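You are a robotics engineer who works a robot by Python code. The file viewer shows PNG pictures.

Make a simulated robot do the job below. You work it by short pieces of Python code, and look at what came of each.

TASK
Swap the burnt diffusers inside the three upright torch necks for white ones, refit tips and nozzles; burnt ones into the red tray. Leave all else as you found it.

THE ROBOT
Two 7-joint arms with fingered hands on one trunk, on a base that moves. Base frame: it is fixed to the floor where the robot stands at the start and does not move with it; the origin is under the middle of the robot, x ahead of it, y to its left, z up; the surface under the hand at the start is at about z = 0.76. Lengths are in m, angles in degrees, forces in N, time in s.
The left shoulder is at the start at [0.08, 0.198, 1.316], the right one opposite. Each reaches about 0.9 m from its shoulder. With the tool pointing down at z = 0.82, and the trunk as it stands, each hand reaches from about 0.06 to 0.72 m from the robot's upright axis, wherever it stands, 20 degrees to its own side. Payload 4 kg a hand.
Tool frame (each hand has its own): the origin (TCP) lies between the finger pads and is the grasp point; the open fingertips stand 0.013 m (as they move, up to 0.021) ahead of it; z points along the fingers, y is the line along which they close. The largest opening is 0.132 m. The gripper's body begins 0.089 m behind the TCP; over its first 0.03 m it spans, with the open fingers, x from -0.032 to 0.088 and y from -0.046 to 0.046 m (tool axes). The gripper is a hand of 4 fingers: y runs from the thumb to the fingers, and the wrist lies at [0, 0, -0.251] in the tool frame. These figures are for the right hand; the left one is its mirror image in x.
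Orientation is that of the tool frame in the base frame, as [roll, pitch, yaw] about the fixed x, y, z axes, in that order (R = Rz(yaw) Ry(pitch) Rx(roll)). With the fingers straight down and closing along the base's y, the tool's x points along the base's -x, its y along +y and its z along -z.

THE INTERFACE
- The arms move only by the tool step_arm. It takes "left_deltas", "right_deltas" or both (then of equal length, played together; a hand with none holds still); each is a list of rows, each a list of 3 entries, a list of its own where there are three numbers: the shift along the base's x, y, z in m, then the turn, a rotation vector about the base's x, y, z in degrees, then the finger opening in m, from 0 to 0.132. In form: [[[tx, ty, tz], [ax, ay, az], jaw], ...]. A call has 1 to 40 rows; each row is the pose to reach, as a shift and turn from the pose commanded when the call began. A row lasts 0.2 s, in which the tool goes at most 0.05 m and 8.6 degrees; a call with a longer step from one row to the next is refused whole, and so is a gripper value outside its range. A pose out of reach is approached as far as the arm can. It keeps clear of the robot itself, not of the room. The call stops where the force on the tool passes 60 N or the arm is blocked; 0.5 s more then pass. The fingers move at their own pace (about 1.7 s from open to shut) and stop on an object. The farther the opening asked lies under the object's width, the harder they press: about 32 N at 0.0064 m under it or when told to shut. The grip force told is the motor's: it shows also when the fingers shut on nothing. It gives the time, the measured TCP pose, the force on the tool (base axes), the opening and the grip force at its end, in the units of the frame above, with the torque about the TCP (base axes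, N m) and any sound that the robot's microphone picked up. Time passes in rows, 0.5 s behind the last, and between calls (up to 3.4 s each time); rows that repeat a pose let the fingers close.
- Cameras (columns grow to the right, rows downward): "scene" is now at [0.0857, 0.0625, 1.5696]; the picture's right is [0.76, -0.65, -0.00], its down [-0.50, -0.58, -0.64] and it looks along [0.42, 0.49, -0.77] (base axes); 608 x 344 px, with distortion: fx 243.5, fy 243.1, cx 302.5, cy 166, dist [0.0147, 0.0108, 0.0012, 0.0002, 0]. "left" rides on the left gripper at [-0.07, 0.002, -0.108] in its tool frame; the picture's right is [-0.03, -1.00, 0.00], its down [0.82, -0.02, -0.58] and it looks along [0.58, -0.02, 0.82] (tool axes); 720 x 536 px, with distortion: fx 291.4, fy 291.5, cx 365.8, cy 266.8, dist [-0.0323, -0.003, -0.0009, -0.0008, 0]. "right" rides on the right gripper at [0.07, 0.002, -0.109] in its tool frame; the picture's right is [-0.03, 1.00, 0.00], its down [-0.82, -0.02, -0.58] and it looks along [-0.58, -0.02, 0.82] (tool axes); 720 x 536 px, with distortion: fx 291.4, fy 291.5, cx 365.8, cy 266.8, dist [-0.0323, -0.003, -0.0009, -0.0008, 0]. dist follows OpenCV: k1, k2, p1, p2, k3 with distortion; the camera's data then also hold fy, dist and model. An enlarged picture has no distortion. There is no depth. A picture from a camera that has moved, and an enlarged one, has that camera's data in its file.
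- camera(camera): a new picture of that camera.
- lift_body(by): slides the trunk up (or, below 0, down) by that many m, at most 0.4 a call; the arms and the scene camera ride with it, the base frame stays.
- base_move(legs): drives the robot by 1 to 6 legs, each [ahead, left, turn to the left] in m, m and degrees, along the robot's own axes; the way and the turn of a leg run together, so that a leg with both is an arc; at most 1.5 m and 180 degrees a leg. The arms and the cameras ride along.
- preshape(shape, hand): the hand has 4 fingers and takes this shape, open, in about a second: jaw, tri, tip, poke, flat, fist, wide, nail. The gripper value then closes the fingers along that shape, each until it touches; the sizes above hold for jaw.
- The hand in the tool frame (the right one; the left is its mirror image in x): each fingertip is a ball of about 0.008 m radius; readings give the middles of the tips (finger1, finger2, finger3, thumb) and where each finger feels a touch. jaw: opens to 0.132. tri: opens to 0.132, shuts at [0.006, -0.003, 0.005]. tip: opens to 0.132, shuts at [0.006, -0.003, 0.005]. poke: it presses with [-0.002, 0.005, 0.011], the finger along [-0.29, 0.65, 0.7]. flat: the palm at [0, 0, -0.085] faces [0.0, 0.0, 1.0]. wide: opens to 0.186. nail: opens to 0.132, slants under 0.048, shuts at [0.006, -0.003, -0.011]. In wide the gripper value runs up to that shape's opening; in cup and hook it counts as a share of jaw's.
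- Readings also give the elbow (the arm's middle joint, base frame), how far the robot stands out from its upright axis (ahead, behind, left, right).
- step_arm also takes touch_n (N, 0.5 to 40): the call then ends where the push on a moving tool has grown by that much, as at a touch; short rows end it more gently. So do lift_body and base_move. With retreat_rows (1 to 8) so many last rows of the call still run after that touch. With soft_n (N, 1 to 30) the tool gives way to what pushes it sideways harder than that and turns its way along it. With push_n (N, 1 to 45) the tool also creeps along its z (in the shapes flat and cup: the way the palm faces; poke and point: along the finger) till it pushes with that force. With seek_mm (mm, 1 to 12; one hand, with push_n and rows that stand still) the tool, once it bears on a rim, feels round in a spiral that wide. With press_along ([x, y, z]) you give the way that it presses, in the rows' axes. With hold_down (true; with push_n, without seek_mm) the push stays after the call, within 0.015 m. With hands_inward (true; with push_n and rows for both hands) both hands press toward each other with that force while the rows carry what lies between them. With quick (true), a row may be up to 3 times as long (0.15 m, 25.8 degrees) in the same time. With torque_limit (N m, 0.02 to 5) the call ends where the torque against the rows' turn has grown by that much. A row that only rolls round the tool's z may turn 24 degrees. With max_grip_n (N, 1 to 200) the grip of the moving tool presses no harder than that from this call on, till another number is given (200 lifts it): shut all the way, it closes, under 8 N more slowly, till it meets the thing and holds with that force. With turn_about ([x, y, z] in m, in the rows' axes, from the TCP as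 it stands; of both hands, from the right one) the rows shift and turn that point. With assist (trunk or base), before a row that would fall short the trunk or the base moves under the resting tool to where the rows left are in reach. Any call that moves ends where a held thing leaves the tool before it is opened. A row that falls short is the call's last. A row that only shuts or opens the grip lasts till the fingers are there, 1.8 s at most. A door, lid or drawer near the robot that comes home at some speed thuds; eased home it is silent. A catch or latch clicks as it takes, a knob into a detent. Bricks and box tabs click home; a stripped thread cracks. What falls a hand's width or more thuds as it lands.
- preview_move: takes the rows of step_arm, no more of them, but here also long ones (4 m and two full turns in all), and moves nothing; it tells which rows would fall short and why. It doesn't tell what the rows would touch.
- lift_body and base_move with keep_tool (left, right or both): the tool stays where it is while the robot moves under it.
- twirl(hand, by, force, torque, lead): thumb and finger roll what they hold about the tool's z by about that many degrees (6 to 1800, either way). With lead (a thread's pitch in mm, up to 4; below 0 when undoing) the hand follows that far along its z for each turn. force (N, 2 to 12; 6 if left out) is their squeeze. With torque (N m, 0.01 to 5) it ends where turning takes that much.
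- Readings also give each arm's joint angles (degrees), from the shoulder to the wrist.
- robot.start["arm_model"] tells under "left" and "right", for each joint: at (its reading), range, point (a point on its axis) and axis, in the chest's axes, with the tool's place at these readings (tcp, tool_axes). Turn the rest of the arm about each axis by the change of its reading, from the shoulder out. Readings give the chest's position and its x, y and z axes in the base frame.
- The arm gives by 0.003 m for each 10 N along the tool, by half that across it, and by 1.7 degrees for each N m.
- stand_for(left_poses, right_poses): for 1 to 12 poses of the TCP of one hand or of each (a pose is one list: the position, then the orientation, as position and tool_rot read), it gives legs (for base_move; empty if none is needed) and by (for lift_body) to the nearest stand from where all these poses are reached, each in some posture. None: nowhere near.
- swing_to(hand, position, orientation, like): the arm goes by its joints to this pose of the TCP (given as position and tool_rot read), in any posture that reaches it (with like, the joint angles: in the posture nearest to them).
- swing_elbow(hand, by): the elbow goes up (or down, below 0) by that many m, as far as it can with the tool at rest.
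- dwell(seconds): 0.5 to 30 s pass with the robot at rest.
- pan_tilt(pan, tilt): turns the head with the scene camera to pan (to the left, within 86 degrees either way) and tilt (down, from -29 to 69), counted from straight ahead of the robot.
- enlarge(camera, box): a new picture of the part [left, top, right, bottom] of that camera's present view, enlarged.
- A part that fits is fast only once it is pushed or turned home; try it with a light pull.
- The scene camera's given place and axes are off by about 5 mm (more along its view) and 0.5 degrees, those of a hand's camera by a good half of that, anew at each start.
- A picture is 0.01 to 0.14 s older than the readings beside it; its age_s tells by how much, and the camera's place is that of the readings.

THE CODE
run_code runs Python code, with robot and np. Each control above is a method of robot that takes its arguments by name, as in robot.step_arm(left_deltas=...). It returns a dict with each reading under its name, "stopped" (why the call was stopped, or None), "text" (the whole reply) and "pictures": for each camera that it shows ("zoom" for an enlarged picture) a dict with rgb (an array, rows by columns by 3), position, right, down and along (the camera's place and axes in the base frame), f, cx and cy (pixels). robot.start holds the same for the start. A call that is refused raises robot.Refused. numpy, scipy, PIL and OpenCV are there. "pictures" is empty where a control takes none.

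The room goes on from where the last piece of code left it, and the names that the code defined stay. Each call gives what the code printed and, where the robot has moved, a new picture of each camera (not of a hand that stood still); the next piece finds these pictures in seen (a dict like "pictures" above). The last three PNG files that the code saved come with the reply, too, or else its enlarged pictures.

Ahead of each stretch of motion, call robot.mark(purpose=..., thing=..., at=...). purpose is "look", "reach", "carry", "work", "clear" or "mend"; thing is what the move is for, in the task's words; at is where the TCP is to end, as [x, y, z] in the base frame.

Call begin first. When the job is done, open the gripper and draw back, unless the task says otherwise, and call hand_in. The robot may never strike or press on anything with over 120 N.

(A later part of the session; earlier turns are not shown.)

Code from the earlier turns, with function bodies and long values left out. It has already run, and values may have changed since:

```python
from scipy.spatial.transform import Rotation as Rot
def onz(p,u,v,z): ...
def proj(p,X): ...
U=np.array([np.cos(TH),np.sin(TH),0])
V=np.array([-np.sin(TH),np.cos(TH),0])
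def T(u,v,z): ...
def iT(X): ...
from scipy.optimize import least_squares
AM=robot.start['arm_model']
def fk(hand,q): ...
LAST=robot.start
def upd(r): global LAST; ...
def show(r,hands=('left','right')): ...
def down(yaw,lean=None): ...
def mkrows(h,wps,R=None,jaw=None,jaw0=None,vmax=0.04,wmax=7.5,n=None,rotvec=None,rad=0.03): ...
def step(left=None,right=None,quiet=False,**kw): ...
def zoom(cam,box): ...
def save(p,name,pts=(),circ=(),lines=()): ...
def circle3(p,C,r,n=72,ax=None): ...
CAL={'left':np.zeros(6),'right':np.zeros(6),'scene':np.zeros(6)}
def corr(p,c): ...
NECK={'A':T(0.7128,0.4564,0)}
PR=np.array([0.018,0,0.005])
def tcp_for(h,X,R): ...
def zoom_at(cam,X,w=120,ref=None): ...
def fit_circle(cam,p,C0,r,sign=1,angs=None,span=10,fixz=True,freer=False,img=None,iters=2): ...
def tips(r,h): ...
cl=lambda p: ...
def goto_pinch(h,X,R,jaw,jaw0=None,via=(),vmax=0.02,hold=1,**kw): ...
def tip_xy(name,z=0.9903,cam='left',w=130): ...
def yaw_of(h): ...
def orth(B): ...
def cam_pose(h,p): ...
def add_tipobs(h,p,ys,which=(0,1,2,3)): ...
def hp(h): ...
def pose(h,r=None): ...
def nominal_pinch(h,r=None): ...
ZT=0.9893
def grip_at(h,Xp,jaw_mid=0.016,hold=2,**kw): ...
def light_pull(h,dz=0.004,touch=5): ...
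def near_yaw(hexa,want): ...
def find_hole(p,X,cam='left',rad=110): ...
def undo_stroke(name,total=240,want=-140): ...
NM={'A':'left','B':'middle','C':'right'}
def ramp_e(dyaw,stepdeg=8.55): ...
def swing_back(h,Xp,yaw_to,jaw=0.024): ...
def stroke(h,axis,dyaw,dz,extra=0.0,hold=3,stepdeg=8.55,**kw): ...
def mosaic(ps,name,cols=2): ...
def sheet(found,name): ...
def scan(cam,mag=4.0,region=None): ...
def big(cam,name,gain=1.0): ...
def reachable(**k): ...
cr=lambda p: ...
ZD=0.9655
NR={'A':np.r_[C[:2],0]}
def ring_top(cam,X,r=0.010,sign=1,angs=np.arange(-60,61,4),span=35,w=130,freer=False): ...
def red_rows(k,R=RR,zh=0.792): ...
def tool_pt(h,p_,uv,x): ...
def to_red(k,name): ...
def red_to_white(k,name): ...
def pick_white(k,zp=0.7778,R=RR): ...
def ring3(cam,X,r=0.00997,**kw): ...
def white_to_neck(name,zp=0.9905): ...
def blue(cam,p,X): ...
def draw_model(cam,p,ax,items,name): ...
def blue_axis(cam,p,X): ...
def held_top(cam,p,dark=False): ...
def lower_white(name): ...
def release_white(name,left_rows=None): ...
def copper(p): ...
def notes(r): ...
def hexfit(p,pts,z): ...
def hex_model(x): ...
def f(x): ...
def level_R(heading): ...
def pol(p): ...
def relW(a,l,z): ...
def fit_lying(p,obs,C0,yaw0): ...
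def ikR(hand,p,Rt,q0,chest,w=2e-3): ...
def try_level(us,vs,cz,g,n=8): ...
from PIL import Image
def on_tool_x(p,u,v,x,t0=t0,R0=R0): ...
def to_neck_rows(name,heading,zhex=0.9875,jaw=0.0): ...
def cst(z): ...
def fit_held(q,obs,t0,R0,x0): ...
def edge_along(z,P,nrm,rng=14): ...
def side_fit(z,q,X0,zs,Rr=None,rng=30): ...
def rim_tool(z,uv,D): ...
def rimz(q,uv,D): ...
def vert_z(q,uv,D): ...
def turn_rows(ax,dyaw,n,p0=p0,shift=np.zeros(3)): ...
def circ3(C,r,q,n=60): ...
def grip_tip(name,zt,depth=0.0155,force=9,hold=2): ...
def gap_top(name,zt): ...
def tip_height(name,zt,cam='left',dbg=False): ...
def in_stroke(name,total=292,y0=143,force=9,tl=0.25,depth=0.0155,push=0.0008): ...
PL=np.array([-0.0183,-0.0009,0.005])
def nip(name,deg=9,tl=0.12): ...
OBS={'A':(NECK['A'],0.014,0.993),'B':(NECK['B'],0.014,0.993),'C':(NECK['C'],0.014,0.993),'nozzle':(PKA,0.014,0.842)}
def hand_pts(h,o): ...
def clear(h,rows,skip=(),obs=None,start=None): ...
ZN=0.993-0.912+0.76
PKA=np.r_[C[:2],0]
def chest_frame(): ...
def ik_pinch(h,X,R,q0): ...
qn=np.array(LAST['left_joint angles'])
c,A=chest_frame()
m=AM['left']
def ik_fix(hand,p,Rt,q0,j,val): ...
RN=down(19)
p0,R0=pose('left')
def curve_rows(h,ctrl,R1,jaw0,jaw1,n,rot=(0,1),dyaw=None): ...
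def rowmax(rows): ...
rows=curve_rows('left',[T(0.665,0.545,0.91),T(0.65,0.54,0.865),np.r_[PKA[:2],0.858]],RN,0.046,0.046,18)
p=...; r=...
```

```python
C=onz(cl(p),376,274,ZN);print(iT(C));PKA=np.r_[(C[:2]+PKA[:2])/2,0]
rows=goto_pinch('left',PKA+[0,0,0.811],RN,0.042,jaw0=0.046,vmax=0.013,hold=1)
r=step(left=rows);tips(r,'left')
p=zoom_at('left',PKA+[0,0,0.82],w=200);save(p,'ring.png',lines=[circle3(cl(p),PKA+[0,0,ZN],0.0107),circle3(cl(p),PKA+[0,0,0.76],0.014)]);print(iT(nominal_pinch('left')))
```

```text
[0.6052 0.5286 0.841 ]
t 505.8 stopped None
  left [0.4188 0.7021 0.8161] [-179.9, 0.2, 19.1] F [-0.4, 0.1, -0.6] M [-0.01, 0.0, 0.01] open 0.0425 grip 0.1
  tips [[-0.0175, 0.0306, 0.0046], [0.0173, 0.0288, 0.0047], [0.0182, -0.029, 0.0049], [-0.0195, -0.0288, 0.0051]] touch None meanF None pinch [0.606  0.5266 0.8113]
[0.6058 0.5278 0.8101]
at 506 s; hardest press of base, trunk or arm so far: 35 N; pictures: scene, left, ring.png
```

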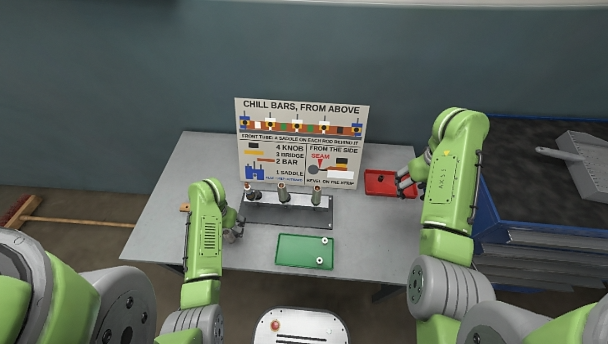

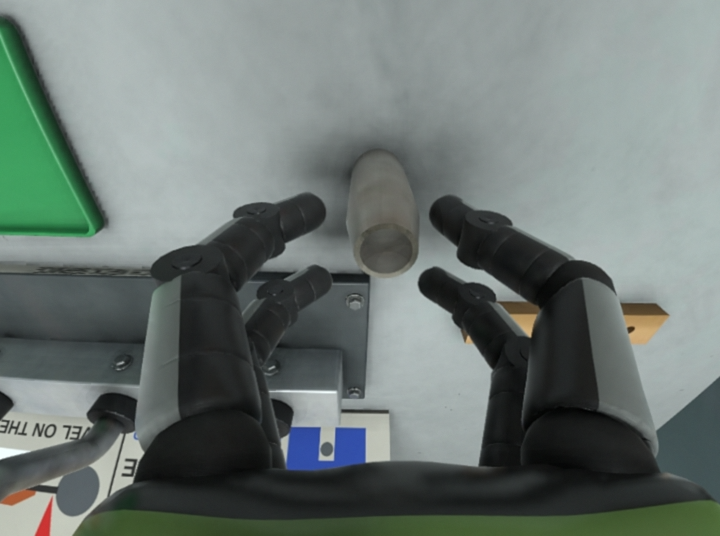

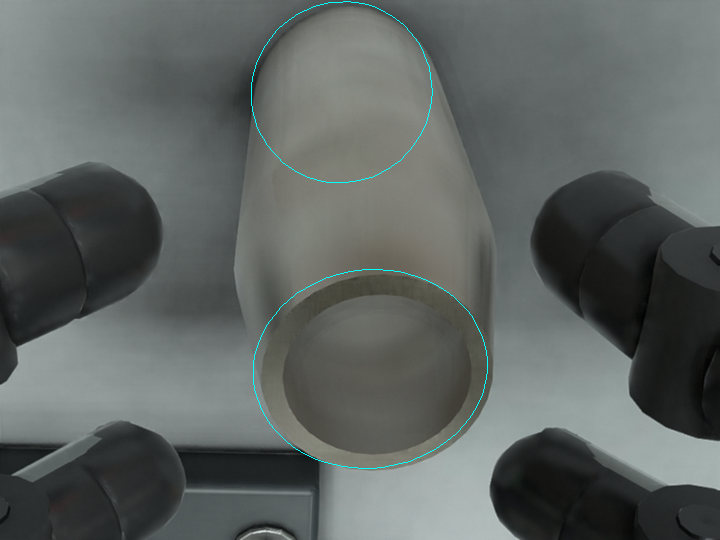

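```python
C=onz(cl(p),377,372,ZN)+T(0,0.0005,0);print(iT(C))
r=grip_at('left',np.r_[C[:2],0.8105],jaw_mid=0.033,hold=4,max_grip_n=16)
p=zoom_at('left',PKA+[0,0,0.82],w=200);save(p,'ring.png',lines=[circle3(cl(p),np.r_[C[:2],ZN],0.0107),circle3(cl(p),np.r_[C[:2],0.76],0.014)])
NOZ_L=nominal_pinch('left')[2]-0.76;print('pinch over nozzle bottom',NOZ_L)
rows=curve_rows('left',[PKA+[0,0,0.86],T(0.70,0.535,0.85),T(0.715,0.53,1.10),T(0.711,0.47,1.075),NECK['A']+[0,0,0.998+NOZ_L]],RN,0,0,20)
p0,R0=pose('left');print(rowmax(rows),clear('left',rows,skip=('nozzle',)))
print(np.round([iT(p0+rw[0]+R0.apply(PL))-[0,0,NOZ_L] for rw in rows],3));print(reachable(left_deltas=rows))
```

```text
[0.6048 0.5289 0.841 ]
  shift [-1.0495  1.0185  0.3807]
t 508.1 stopped None
  left [0.4171 0.7022 0.8164] [-179.9, 0.1, 19.1] F [-0.3, -0.1, 0.4] M [-0.03, -0.02, 0.0] open 0.0152 grip 14.6
  tips [[-0.0177, 0.021, 0.0049], [0.0181, 0.0059, 0.0043], [0.0174, -0.0058, 0.0048], [-0.0187, -0.0196, 0.0062]] touch [[-0.0175, 0.0146, 0.0054], None, None, [-0.017, -0.0138, 0.0066]] meanF [-0.07, 0.32, 0.21] pinch [0.6048 0.5274 0.8109]
pinch over nozzle bottom 0.05090531664849007
(np.float64(0.0204), np.float64(0.01)) {'A': (-0.002, 9), 'B': (0.0891, 19), 'C': (0.1805, 19), 'placard': (0.0884, 17)}
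[[0.606 0.53  0.768]
 [0.61  0.529 0.777]
 [0.617 0.53  0.787]
 [0.626 0.53  0.798]
 [0.636 0.53  0.811]
 [0.646 0.529 0.826]
 [0.655 0.529 0.842]
 [0.665 0.527 0.859]
 [0.673 0.526 0.877]
 [0.681 0.523 0.896]
 [0.688 0.52  0.915]
 [0.693 0.517 0.933]
 [0.699 0.512 0.952]
 [0.703 0.506 0.969]
 [0.706 0.5   0.985]
 [0.709 0.491 0.998]
 [0.711 0.481 1.008]
 [0.711 0.469 1.009]
 [0.711 0.46  1.004]
 [0.711 0.456 0.998]]
True
at 508 s; hardest press of base, trunk or arm so far: 35 N; pictures: scene, left, ring.png
```

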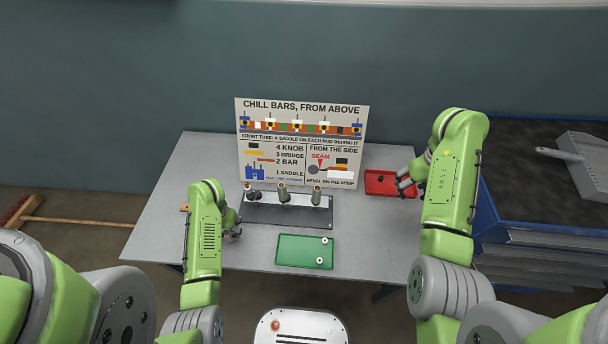

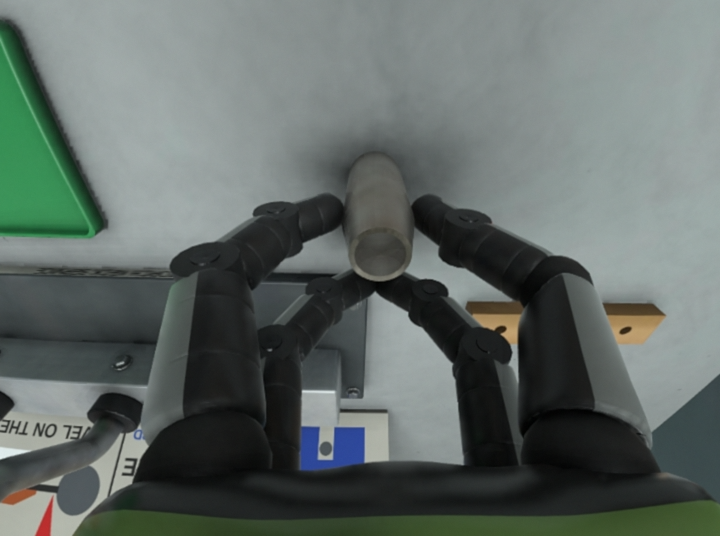

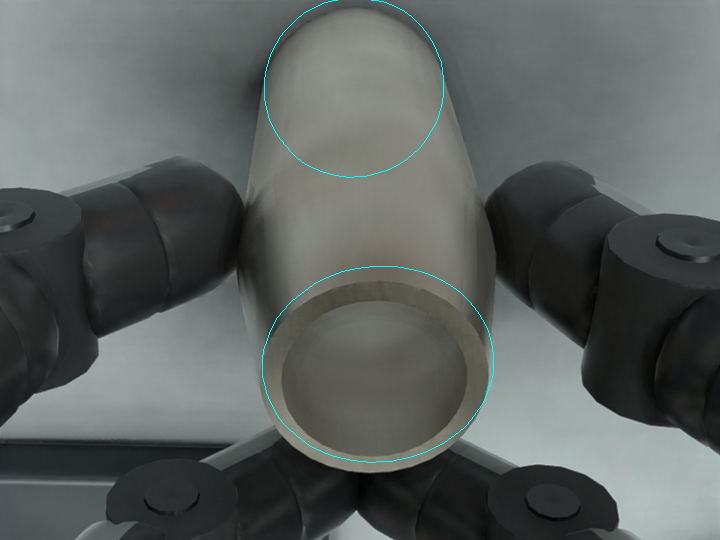

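```python
t0,R0=pose('left');Cn=onz(cl(p),374,378,ZN);print('in hand',R0.inv().apply(Cn-t0))
rows=curve_rows('left',[PKA+[0,0,0.86],T(0.70,0.58,0.85),T(0.715,0.58,1.10),T(0.711,0.48,1.075),NECK['A']+[0,0,0.998+NOZ_L]],RN,0,0,16)
cc=clear('left',[[a,b,0.028] for a,b,c in rows],skip=('nozzle',));print(rowmax(rows),cc)
robot.mark(purpose='carry',thing='nozzle of the left torch neck',at=tcp_for('left',NECK['A']+[0,0,0.912+NOZ_L],RN).tolist())
if cc['A'][0]>0.01 and reachable(left_deltas=rows):
    r=step(left=rows+rows[-1:]);tips(r,'left');print(r['left_joint angles'])
    p=zoom_at('left',NECK['A']+[0,0,1.02],w=240);q=cl(p)
    save(p,'ring.png',lines=[circle3(q,NECK['A']+[0,0,z],rr) for z,rr in ((0.998,0.014),(1.079,0.0107),(0.9415,0.0109),(0.9315,0.0109),(ZD,0.01))])
```

```text
in hand [-0.0174  0.0003 -0.0251]
(np.float64(0.0275), np.float64(0.01)) {'A': (0.0225, 6), 'B': (0.0838, 15), 'C': (0.1751, 15), 'placard': (0.0884, 13)}
t 511.7 stopped None
  left [0.5419 0.6663 1.0541] [179.9, 0.0, 18.7] F [-0.1, 0.3, -1.2] M [-0.02, -0.03, -0.01] open 0.0152 grip 16.0
  tips [[-0.0188, 0.0206, 0.0043], [0.018, 0.0056, 0.0052], [0.018, -0.0053, 0.0043], [-0.0191, -0.0184, 0.0046]] touch [[-0.0174, 0.0153, 0.0045], None, None, [-0.0172, -0.0122, 0.0047]] meanF None pinch [0.7103 0.4526 1.0497]
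[0.4, -16.9, 87.1, 46.1, 112.1, 157.0, 21.7]
at 512 s; hardest press of base, trunk or arm so far: 35 N; pictures: scene, left, ring.png
```

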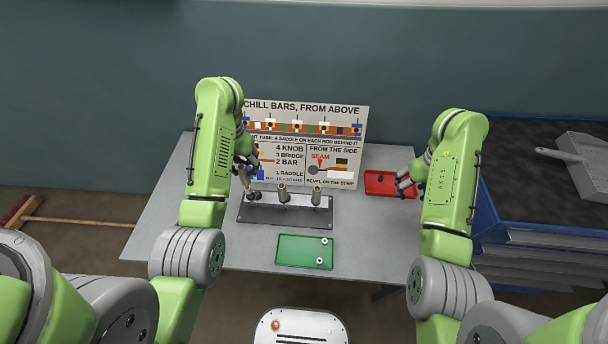

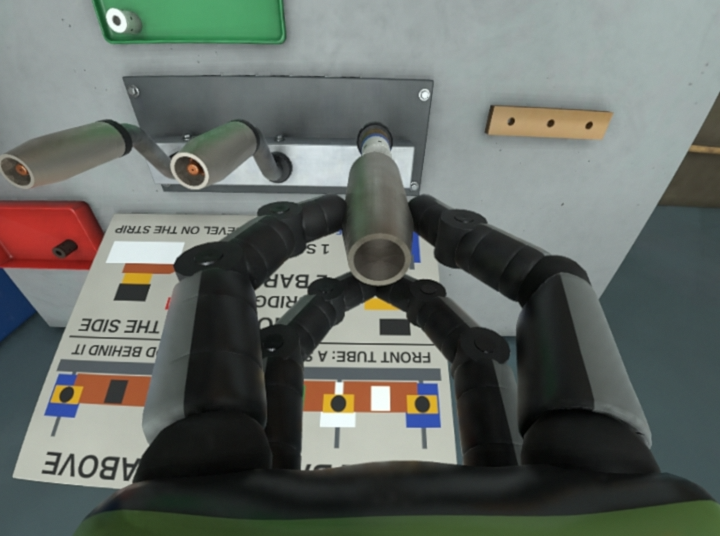

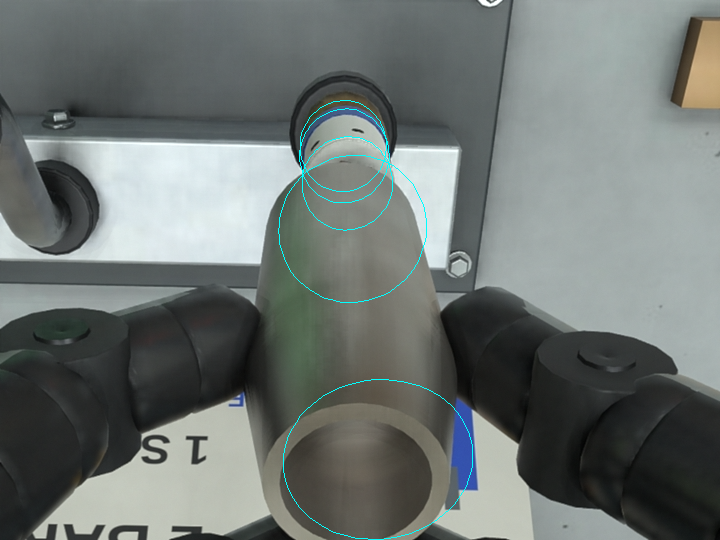

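```python
def nozzle_fit(h,name,Lp,dbg=True):
    """top and bottom centres of the held nozzle, and the neck's axis from its black collar"""
    P=nominal_pinch(h);cal=CAL[h];N=(NECK if h=='left' else NR)[name]
    pt=zoom_at(h,P+[0,0,0.081-Lp],w=130);q=corr(pt,cal);X=P+[0,0,0.081-Lp]
    yaw=np.degrees(np.arctan2((X-q['position'])@V,(X-q['position'])@U))
    Ci,ri,Ei,resi=fit_circle(h,pt,X,0.0086,sign=1,angs=yaw+np.r_[np.arange(-100,101,5)],span=32,freer=True,iters=3)
    Co,ro,Eo,reso=fit_circle(h,pt,Ci,0.0107,sign=0,angs=yaw+np.arange(0,360,6),span=8,freer=True,iters=2)
    Ci,ri,Ei,resi=fit_circle(h,pt,Co,0.0086,sign=0,angs=yaw+np.arange(0,360,6),span=8,freer=True,iters=2)
    save(pt,'n1.png',pts=np.r_[Ei,Eo],lines=[circle3(q,Ci,ri),circle3(q,Co,ro)])
    Xb=P-[0,0,Lp];pb=zoom_at(h,Xb+[0,0,-0.012],w=120);qb=corr(pb,cal)
    Cb,rb,Eb,resb=fit_circle(h,pb,Xb,0.014,sign=0,angs=yaw+np.arange(105,256,4),span=22,iters=3)
    Ck,rk,Ek,resk=fit_circle(h,pb,N+[0,0,0.912],0.015,sign=1,angs=yaw+np.arange(80,281,5),span=22,freer=True,iters=3)
    save(pb,'n2.png',pts=np.r_[Eb,Ek],lines=[circle3(qb,Cb,rb),circle3(qb,Ck,rk)])
    print('top',iT(Ci),round(ri,5),iT(Co),round(ro,5),'bottom',iT(Cb),round(resb,2),'collar',iT(Ck),round(rk,5),round(resk,2),'neck',iT(N),'pinch',iT(P))
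    return (Ci+Co)/2,Cb,Ck
top,bot,col=nozzle_fit('left','A',NOZ_L)
```

```text
top [0.7135 0.4535 1.0794] 0.00868 [0.7128 0.4539 1.0794] 0.01105 bottom [0.7109 0.4548 0.9984] 0.14 collar [0.7123 0.4563 0.912 ] 0.01463 0.03 neck [0.7112 0.4558 0.    ] pinch [0.7103 0.4548 1.0493]
at 512 s; hardest press of base, trunk or arm so far: 35 N; pictures: n1.png, n2.png
```

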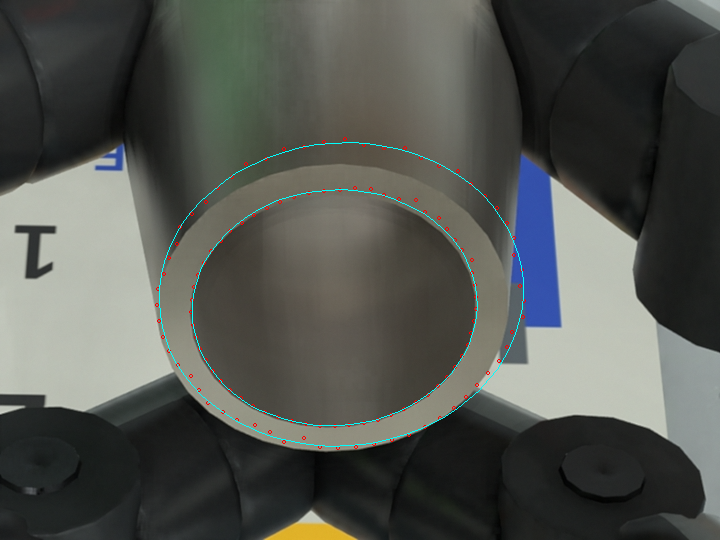

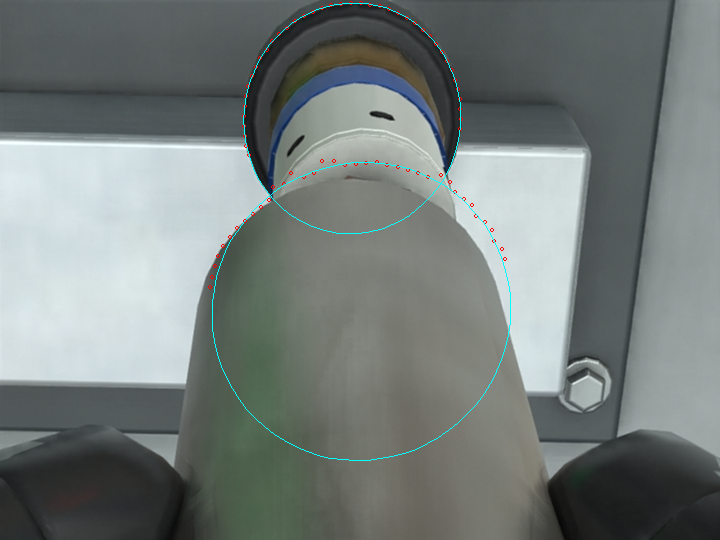

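```python
d=T(0.0,0.0024,0)
z0=nominal_pinch('left')[2]
zs=np.r_[0.002,0.005,np.arange(0.01,0.071,0.005),np.arange(0.073,0.092,0.003)]
rows=[[(d*min(1,(i+1)/2)-[0,0,z]).tolist(),[0,0,0],0.0] for i,z in enumerate(zs)]
r=step(left=rows,touch_n=7);tips(r,'left');print('bottom at',nominal_pinch('left')[2]-NOZ_L)
p=zoom_at('left',NECK['A']+[0,0,0.95],w=220);save(p,'n2.png')
```

```text
t 516.5 stopped stopped in row 21 (left hand): the force on the tool changed by as much as was asked; the commanded pose now lies on the row's line, as far along as the tool got
  left [0.5424 0.6694 0.9735] [179.9, 0.0, 18.7] F [-0.9, -0.1, 0.0] M [0.01, 0.01, 0.02] open 0.0153 grip 16.1
  tips [[-0.0187, 0.0186, 0.0044], [0.018, 0.0056, 0.0052], [0.018, -0.0053, 0.0043], [-0.0191, -0.0184, 0.0046]] touch [[-0.0175, 0.015, 0.0039], None, None, [-0.0172, -0.0138, 0.0054]] meanF None pinch [0.7119 0.4563 0.969 ]
bottom at 0.9160558163357391
at 516 s; hardest press of base, trunk or arm so far: 35 N; pictures: scene, left, n2.png
```

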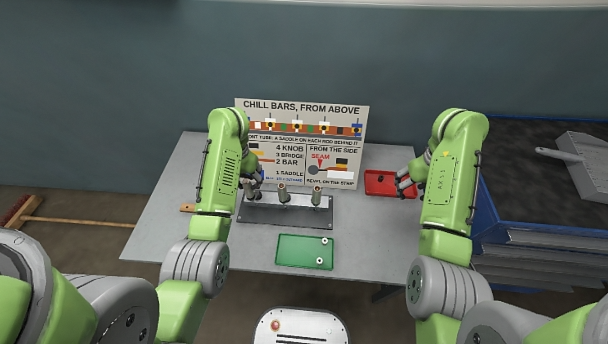

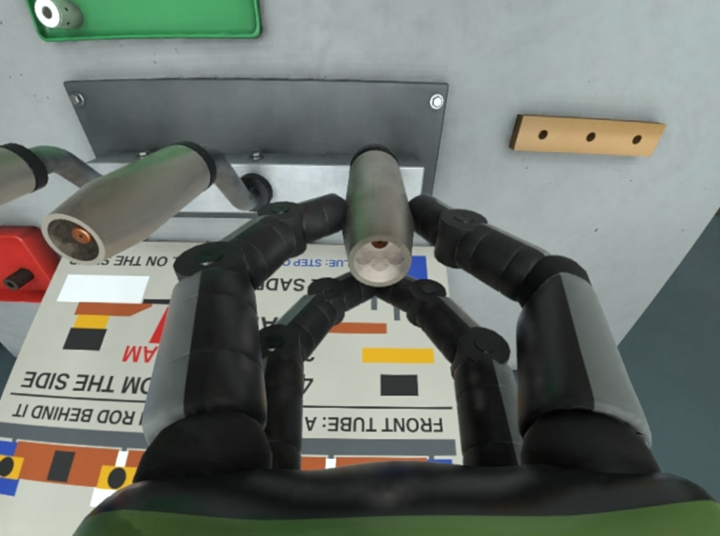

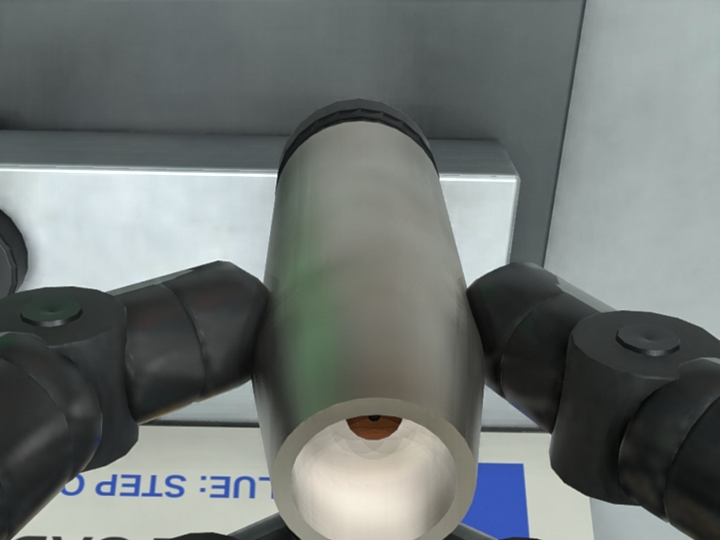

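```python
robot.mark(purpose='work',thing='nozzle of the left torch neck',at=tcp_for('left',NECK['A']+[0,0,0.912+NOZ_L],RN).tolist())
r=step(left=[[[0,0,0],[0,0,0],0.0]]+[[[0,0,-0.0015*i],[0,0,0],0.0] for i in range(1,12)],touch_n=24,max_grip_n=200);tips(r,'left');print('bottom at',nominal_pinch('left')[2]-NOZ_L)
print([l for l in r['text'].split('\n') if 'sound' in l or 'heard' in l or 'click' in l])
p=zoom_at('left',NECK['A']+[0,0,0.95],w=220);save(p,'n2.png')
```

```text
t 519.2 stopped None
  left [0.5413 0.668  0.9649] [179.9, 0.0, 18.6] F [-5.4, 1.0, 17.8] M [-0.06, 0.28, -0.06] open 0.0157 grip 32.2
  tips [[-0.0176, 0.0188, 0.0027], [0.0175, 0.004, 0.0042], [0.0185, -0.0045, 0.0043], [-0.0192, -0.0164, 0.0038]] touch [[-0.0166, 0.0148, 0.0032], None, None, [-0.0176, -0.0126, 0.004]] meanF None pinch [0.7109 0.4543 0.9617]
bottom at 0.9088297322268433
['heard: snap']
at 519 s; hardest press of base, trunk or arm so far: 35 N; pictures: scene, left, n2.png
```

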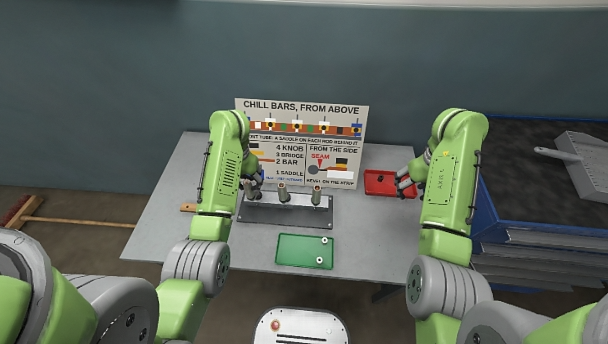

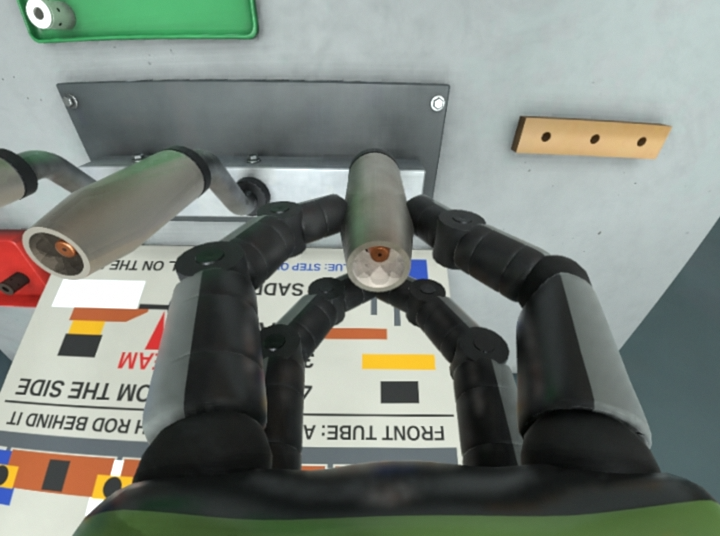

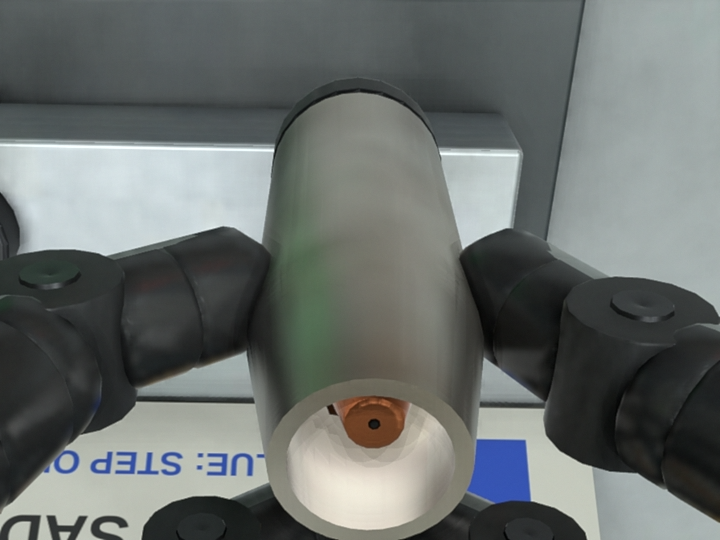

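```python
def noz_top(h,name):
    """height of the nozzle's mouth over the tip's end, from one picture"""
    p=zoom_at(h,(NECK if h=='left' else NR)[name]+[0,0,0.985],w=130);return p
pa=noz_top('left','A')
def ease_pull(h,up,want=3.0):
    r=step(**{h:[[[0,0,up*t],[0,0,0],0.0] for t in (0.3,0.65,1,1,1)]});F=r[h+'_mean force'][2];print('  Fz',F)
    if F>-want+1:
        more=(F+want)*0.00055
        r=step(**{h:[[[0,0,more*t],[0,0,0],0.0] for t in (0.5,1,1,1,1)]});print('  more',more,'Fz',r[h+'_mean force'][2])
    return r
r=ease_pull('left',0.0095);print(notes(r) if callable(notes) else '')
pb=noz_top('left','A')
S=Image.new('RGB',(1440,540));S.paste(Image.fromarray(pa['rgb']),(0,0));S.paste(Image.fromarray(pb['rgb']),(720,0));S.save('z2.png')
```

```text
t 520.2 stopped None
  left [0.5409 0.6694 0.9662] [179.9, 0.1, 18.6] F [-5.0, -0.9, 0.2] M [0.03, 0.01, -0.04] open 0.0157 grip 32.2
  Fz 0.46
t 521.3 stopped None
  left [0.5408 0.6694 0.9664] [179.9, 0.0, 18.7] F [-3.1, -0.4, -2.2] M [0.01, -0.02, -0.05] open 0.0156 grip 31.7
  more 0.0019030000000000002 Fz -2.31
[]
at 521 s; hardest press of base, trunk or arm so far: 35 N; pictures: scene, z2.png
```

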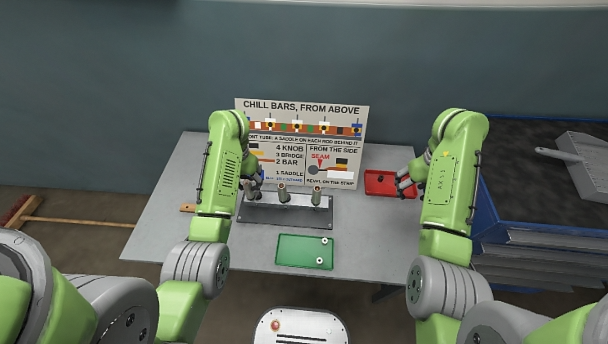

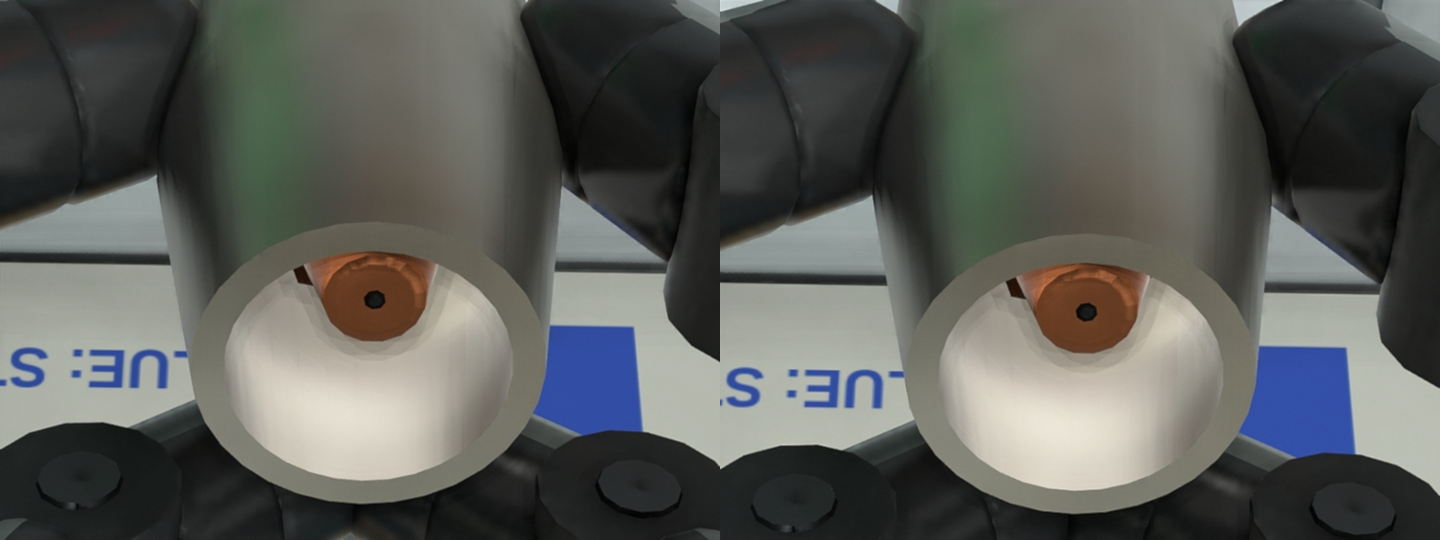

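```python
paA=pb
P0=nominal_pinch('left')
robot.mark(purpose='reach',thing='nozzle of the middle torch neck',at=tcp_for('left',NECK['B']+[0,0,0.9615],RN).tolist())
rows=curve_rows('left',[P0+[0,0,0.08],P0+[0,0,0.09],NECK['B']+[0,0,1.055],NECK['B']+[0,0,1.012]],RN,0.048,0.048,10)
OBS.pop('nozzle');OBS.update({n:(NECK[n],0.014,0.996) for n in 'ABC'})
cc=clear('left',rows);print(rowmax(rows),cc)
if min(cc['A'][0],cc['B'][0])>0.005 and reachable(left_deltas=rows):
    r=step(left=[[[0,0,0],[0,0,0],0.048]]+rows+rows[-1:]);tips(r,'left')
    X1,p,uv=tip_xy('B',z=ZT);print(None if X1 is None else iT(X1));save(p,'z2.png',[] if uv is None else [uv],lines=[circle3(cl(p),NECK['B']+[0,0,0.993],0.0107)])
```

```text
(np.float64(0.0241), np.float64(0.05)) {'A': (0.0094, 0), 'B': (0.0154, 9), 'C': (0.0504, 9), 'placard': (0.0885, 9)}
t 525.1 stopped None
  left [0.5787 0.564  1.0199] [179.8, -0.3, 19.3] F [1.2, -0.1, 0.2] M [0.0, -0.04, 0.01] open 0.0486 grip 0.1
  tips [[-0.0186, 0.0321, 0.0047], [0.0181, 0.0308, 0.0045], [0.0178, -0.0313, 0.0049], [-0.0189, -0.0324, 0.0046]] touch None meanF None pinch [0.7121 0.3449 1.0152]
[0.7124 0.3464 0.9893]
at 525 s; hardest press of base, trunk or arm so far: 35 N; pictures: scene, left, z2.png
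```

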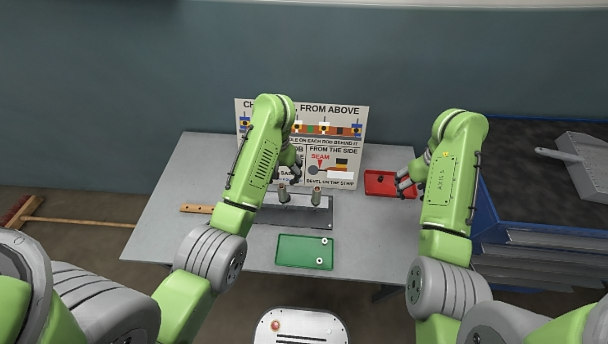

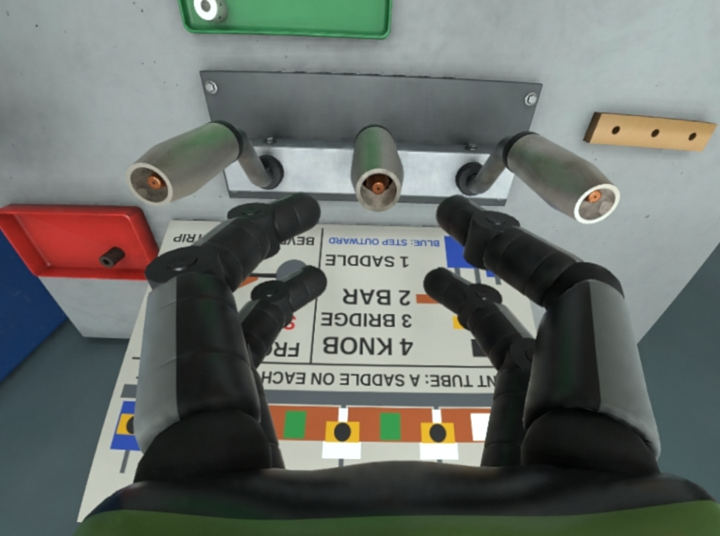

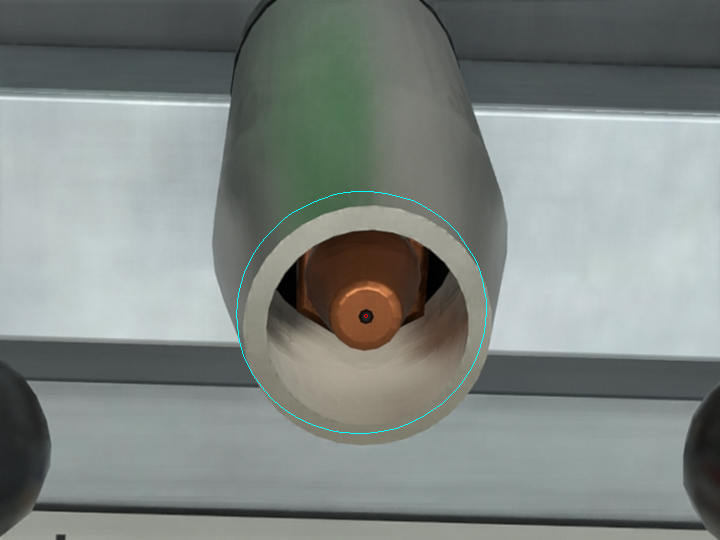

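```python
NECK['B']=np.r_[(X1[:2]+NECK['B'][:2])/2,0]
S=Image.new('RGB',(1440,1080))
for i,n in enumerate('AC'):
    p=zoom_at('left',NECK[n]+[0,0,0.96],w=170);q=cl(p)
    save(p,'t.png',lines=[circle3(q,NECK[n]+[0,0,z],rr) for z,rr in ((0.993,0.0107),(0.912,0.014),(ZT,0.003))]);S.paste(Image.open('t.png'),(720*i,0))
    p=zoom_at('scene',NECK[n]+[0,0,0.95],w=100) if 'scene' in CAL else None
S.save('z2.png')
sc=robot.camera(camera='scene')['pictures']['scene'];u,v=proj(sc,NECK['B']+[0,0,0.95])[0];save(zoom('scene',[u-55,v-31,u+55,v+31]),'z3.png')
```

```text
at 525 s; hardest press of base, trunk or arm so far: 35 N; pictures: t.png, z2.png, z3.png
```

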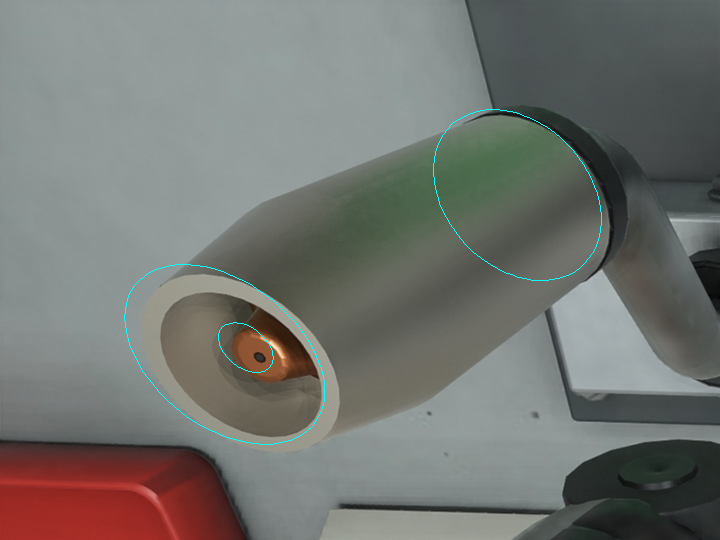

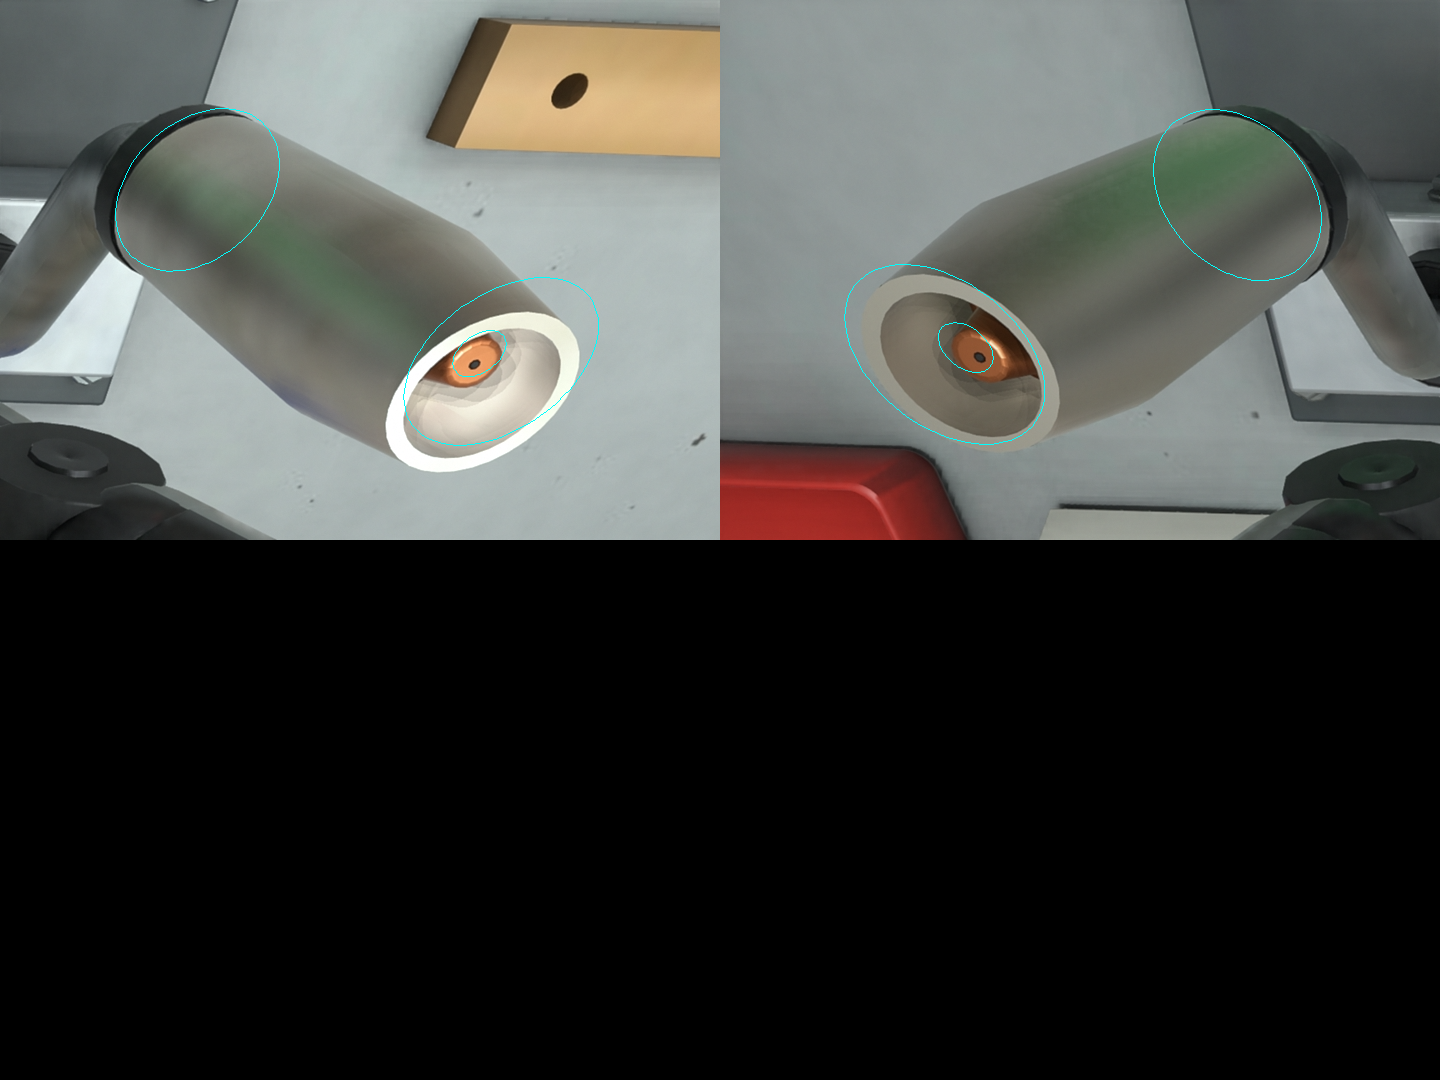

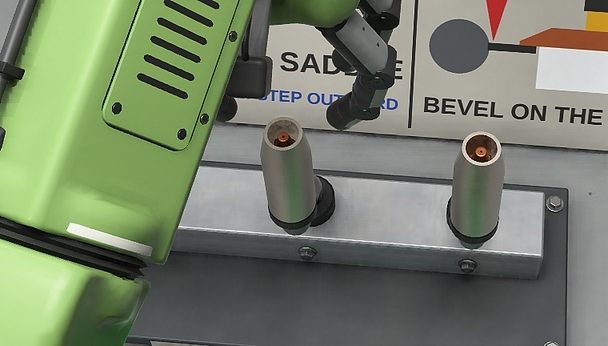

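```python
def noz_centre(name,h='left'):
    X1,p,uv=tip_xy(name,z=ZT,cam=h);return X1,p,uv
rows=goto_pinch('left',NECK['B']+[0,0,0.962],RN,0.042,jaw0=0.048,vmax=0.013,hold=1)
r=step(left=rows);tips(r,'left')
X1,p,uv=noz_centre('B');print(iT(X1),iT(nominal_pinch('left')));save(p,'z2.png',[uv],lines=[circle3(cl(p),np.r_[X1[:2],0.993],0.0107)])
```

```text
t 526.6 stopped None
  left [0.5776 0.5621 0.9653] [-179.9, -0.1, 18.8] F [-0.3, -0.5, -0.8] M [0.02, 0.04, -0.01] open 0.0424 grip 0.0
  tips [[-0.0183, 0.0294, 0.0049], [0.018, 0.0286, 0.0041], [0.018, -0.0284, 0.0047], [-0.0191, -0.0284, 0.004]] touch None meanF None pinch [0.7104 0.343  0.9608]
[0.7113 0.3447 0.9893] [0.7117 0.3432 0.9603]
at 527 s; hardest press of base, trunk or arm so far: 35 N; pictures: scene, left, z2.png
```

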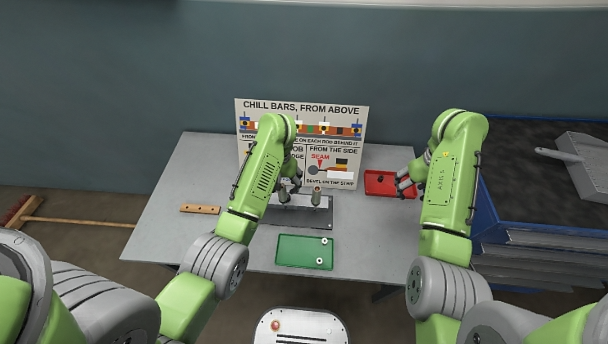

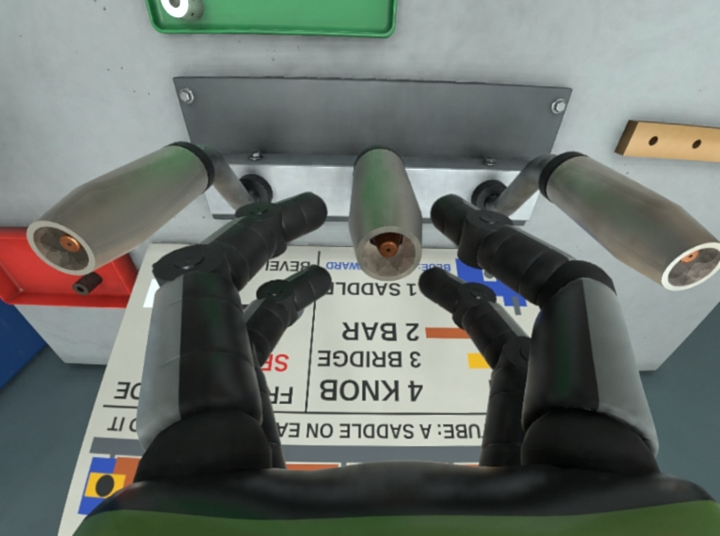

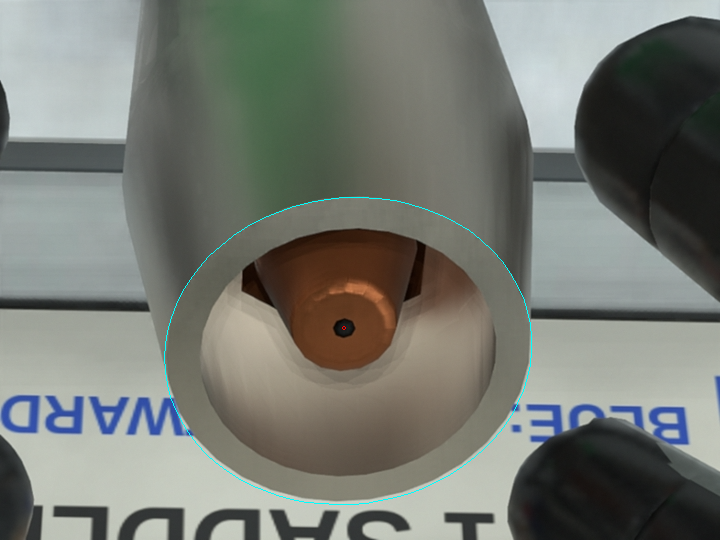

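```python
NECK['B']=np.r_[(X1[:2]+2*NECK['B'][:2])/3,0]
def pull_nozzle(name,X1):
    robot.mark(purpose='work',thing='nozzle of the '+NM[name]+' torch neck',at=tcp_for('left',NECK[name]+[0,0,1.055],RN).tolist())
    r=grip_at('left',np.r_[X1[:2],0.9615]+T(0,0.0004,0),jaw_mid=0.033,hold=3,max_grip_n=28)
    Lp=nominal_pinch('left')[2]-0.912;z0=nominal_pinch('left')[2]
    r=step(left=[[[0,0,z],[0,0,0],0.0] for z in (0.002,0.004,0.007,0.010,0.013,0.017,0.022,0.028)],touch_n=30);tips(r,'left');print(notes(r),'rose',nominal_pinch('left')[2]-z0,'Lp',Lp)
    return r,Lp
r,NOZ_L=pull_nozzle('B',X1)
```

```text
shift [-0.3737  1.9159  1.2466]
t 528.7 stopped None
  left [0.5772 0.5627 0.9668] [-179.9, -0.1, 18.8] F [-1.0, -1.0, 0.3] M [0.02, 0.01, 0.02] open 0.0176 grip 6.3
  tips [[-0.0183, 0.0202, 0.0047], [0.0183, 0.0059, 0.004], [0.0182, -0.0054, 0.0045], [-0.0192, -0.0216, 0.0046]] touch [[-0.017, 0.014, 0.0052], None, None, [-0.0167, -0.0148, 0.0048]] meanF [-0.23, 0.03, -0.1] pinch [0.7102 0.3449 0.9621]
t 530.8 stopped None
  left [0.5763 0.563  0.9951] [-179.9, -0.2, 18.8] F [-0.1, -0.4, -1.0] M [0.0, 0.01, 0.01] open 0.016 grip 28.3
  tips [[-0.0182, 0.0184, 0.0042], [0.0179, 0.0035, 0.0056], [0.018, -0.0051, 0.0053], [-0.0177, -0.0209, 0.0043]] touch [[-0.0174, 0.0138, 0.0042], None, None, [-0.0173, -0.0147, 0.0038]] meanF None pinch [0.7103 0.346  0.9908]
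['heard: pop'] rose 0.02752399520846971 Lp 0.05023947862484712
at 531 s; hardest press of base, trunk or arm so far: 35 N; pictures: scene, left
```

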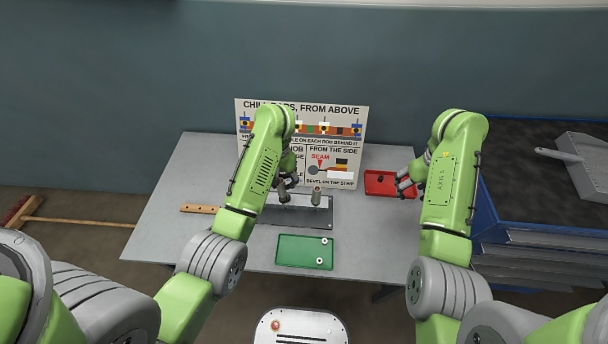

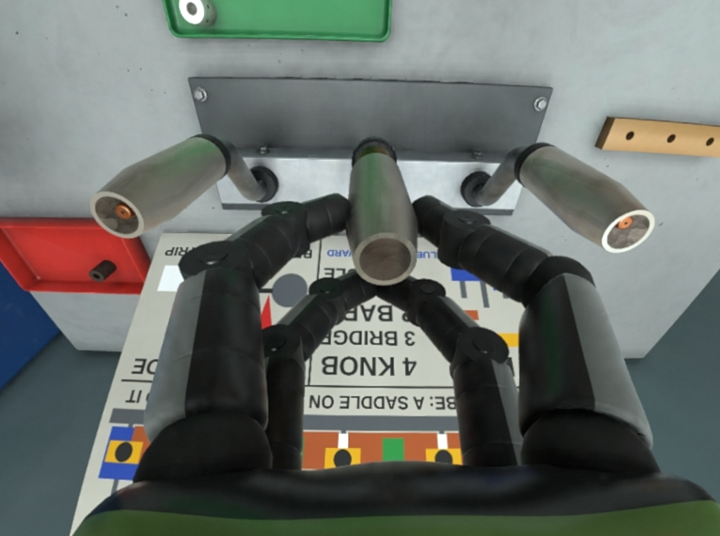

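```python
PARK=T(0.632,0.555,0)
def park_nozzle_rows(name,Lp):
    p0,R0=pose('left');tc=lambda X:tcp_for('left',X,RN)
    wp=[np.r_[p0[:2],1.073],tc(T(0.70,0.50,1.068)),tc(T(0.68,0.585,0.99)),tc(PARK+T(0.008,0.005,0.885)),tc(PARK+[0,0,0.76+Lp+0.008])]
    rows=mkrows('left',wp,R=RN,jaw=0.0,vmax=0.035,rad=0.022)
    B=np.array([p0+rw[0]+R0.apply(PL)-[0,0,Lp] for rw in rows])
    nz={n:round(min(max(np.linalg.norm(b[:2]-NECK[n][:2])-0.028,b[2]-0.994) for b in B if n!=name or np.linalg.norm(b[:2]-p0[:2]-R0.apply(PL)[:2])>0.002),4) for n in 'ABC'}
    print('nozzle clearance',nz,len(rows),rowmax(rows));return rows,nz
rows,nz=park_nozzle_rows('B',NOZ_L)
cc=clear('left',[[a,b,0.028] for a,b,c in rows],skip=('B',));print(cc)
robot.mark(purpose='carry',thing='nozzle of the middle torch neck',at=tcp_for('left',PARK+[0,0,0.76+NOZ_L],RN).tolist())
if min(nz.values())>0.004 and cc['A'][0]>0.01 and reachable(left_deltas=rows):
    r=step(left=rows,max_grip_n=18);tips(r,'left');print(r['left_joint angles'])
    if r['stopped'] is None:
        r=step(left=[[[0,0,-0.002*i],[0,0,0],0.0] for i in range(1,9)],touch_n=3);tips(r,'left');print(iT(nominal_pinch('left')))
```

```text
nozzle clearance {'A': np.float64(0.0194), 'B': np.float64(0.0232), 'C': np.float64(0.0833)} 20 (np.float64(0.0344), np.float64(0.02))
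{'A': (0.0383, 15), 'C': (0.0518, 0), 'placard': (0.0897, 0)}
t 535.3 stopped None
  left [0.4367 0.7368 0.8221] [179.9, 0.5, 19.2] F [0.5, 0.6, -1.3] M [0.0, 0.02, 0.03] open 0.016 grip 18.2
  tips [[-0.0182, 0.0184, 0.0042], [0.0179, 0.0035, 0.0056], [0.018, -0.0051, 0.0053], [-0.0181, -0.0188, 0.0044]] touch [[-0.0169, 0.0134, 0.0043], None, None, [-0.0169, -0.0147, 0.0043]] meanF None pinch [0.6346 0.5546 0.818 ]
[17.1, -22.6, 50.4, 64.6, 142.7, 113.4, 36.1]
t 537.0 stopped stopped in row 6 (left hand): the force on the tool changed by as much as was asked; the commanded pose now lies on the row's line, as far along as the tool got
  left [0.4359 0.736  0.815 ] [179.9, 0.5, 19.2] F [-0.9, 0.1, -0.2] M [-0.03, -0.01, 0.0] open 0.0161 grip 17.9
  tips [[-0.0182, 0.0184, 0.0042], [0.0179, 0.0035, 0.0056], [0.018, -0.0051, 0.0053], [-0.0181, -0.0188, 0.0044]] touch [[-0.0181, 0.0131, 0.0034], None, None, [-0.0168, -0.0151, 0.004]] meanF None pinch [0.6336 0.5541 0.8109]
[0.633  0.556  0.8104]
at 537 s; hardest press of base, trunk or arm so far: 35 N; pictures: scene, left
```

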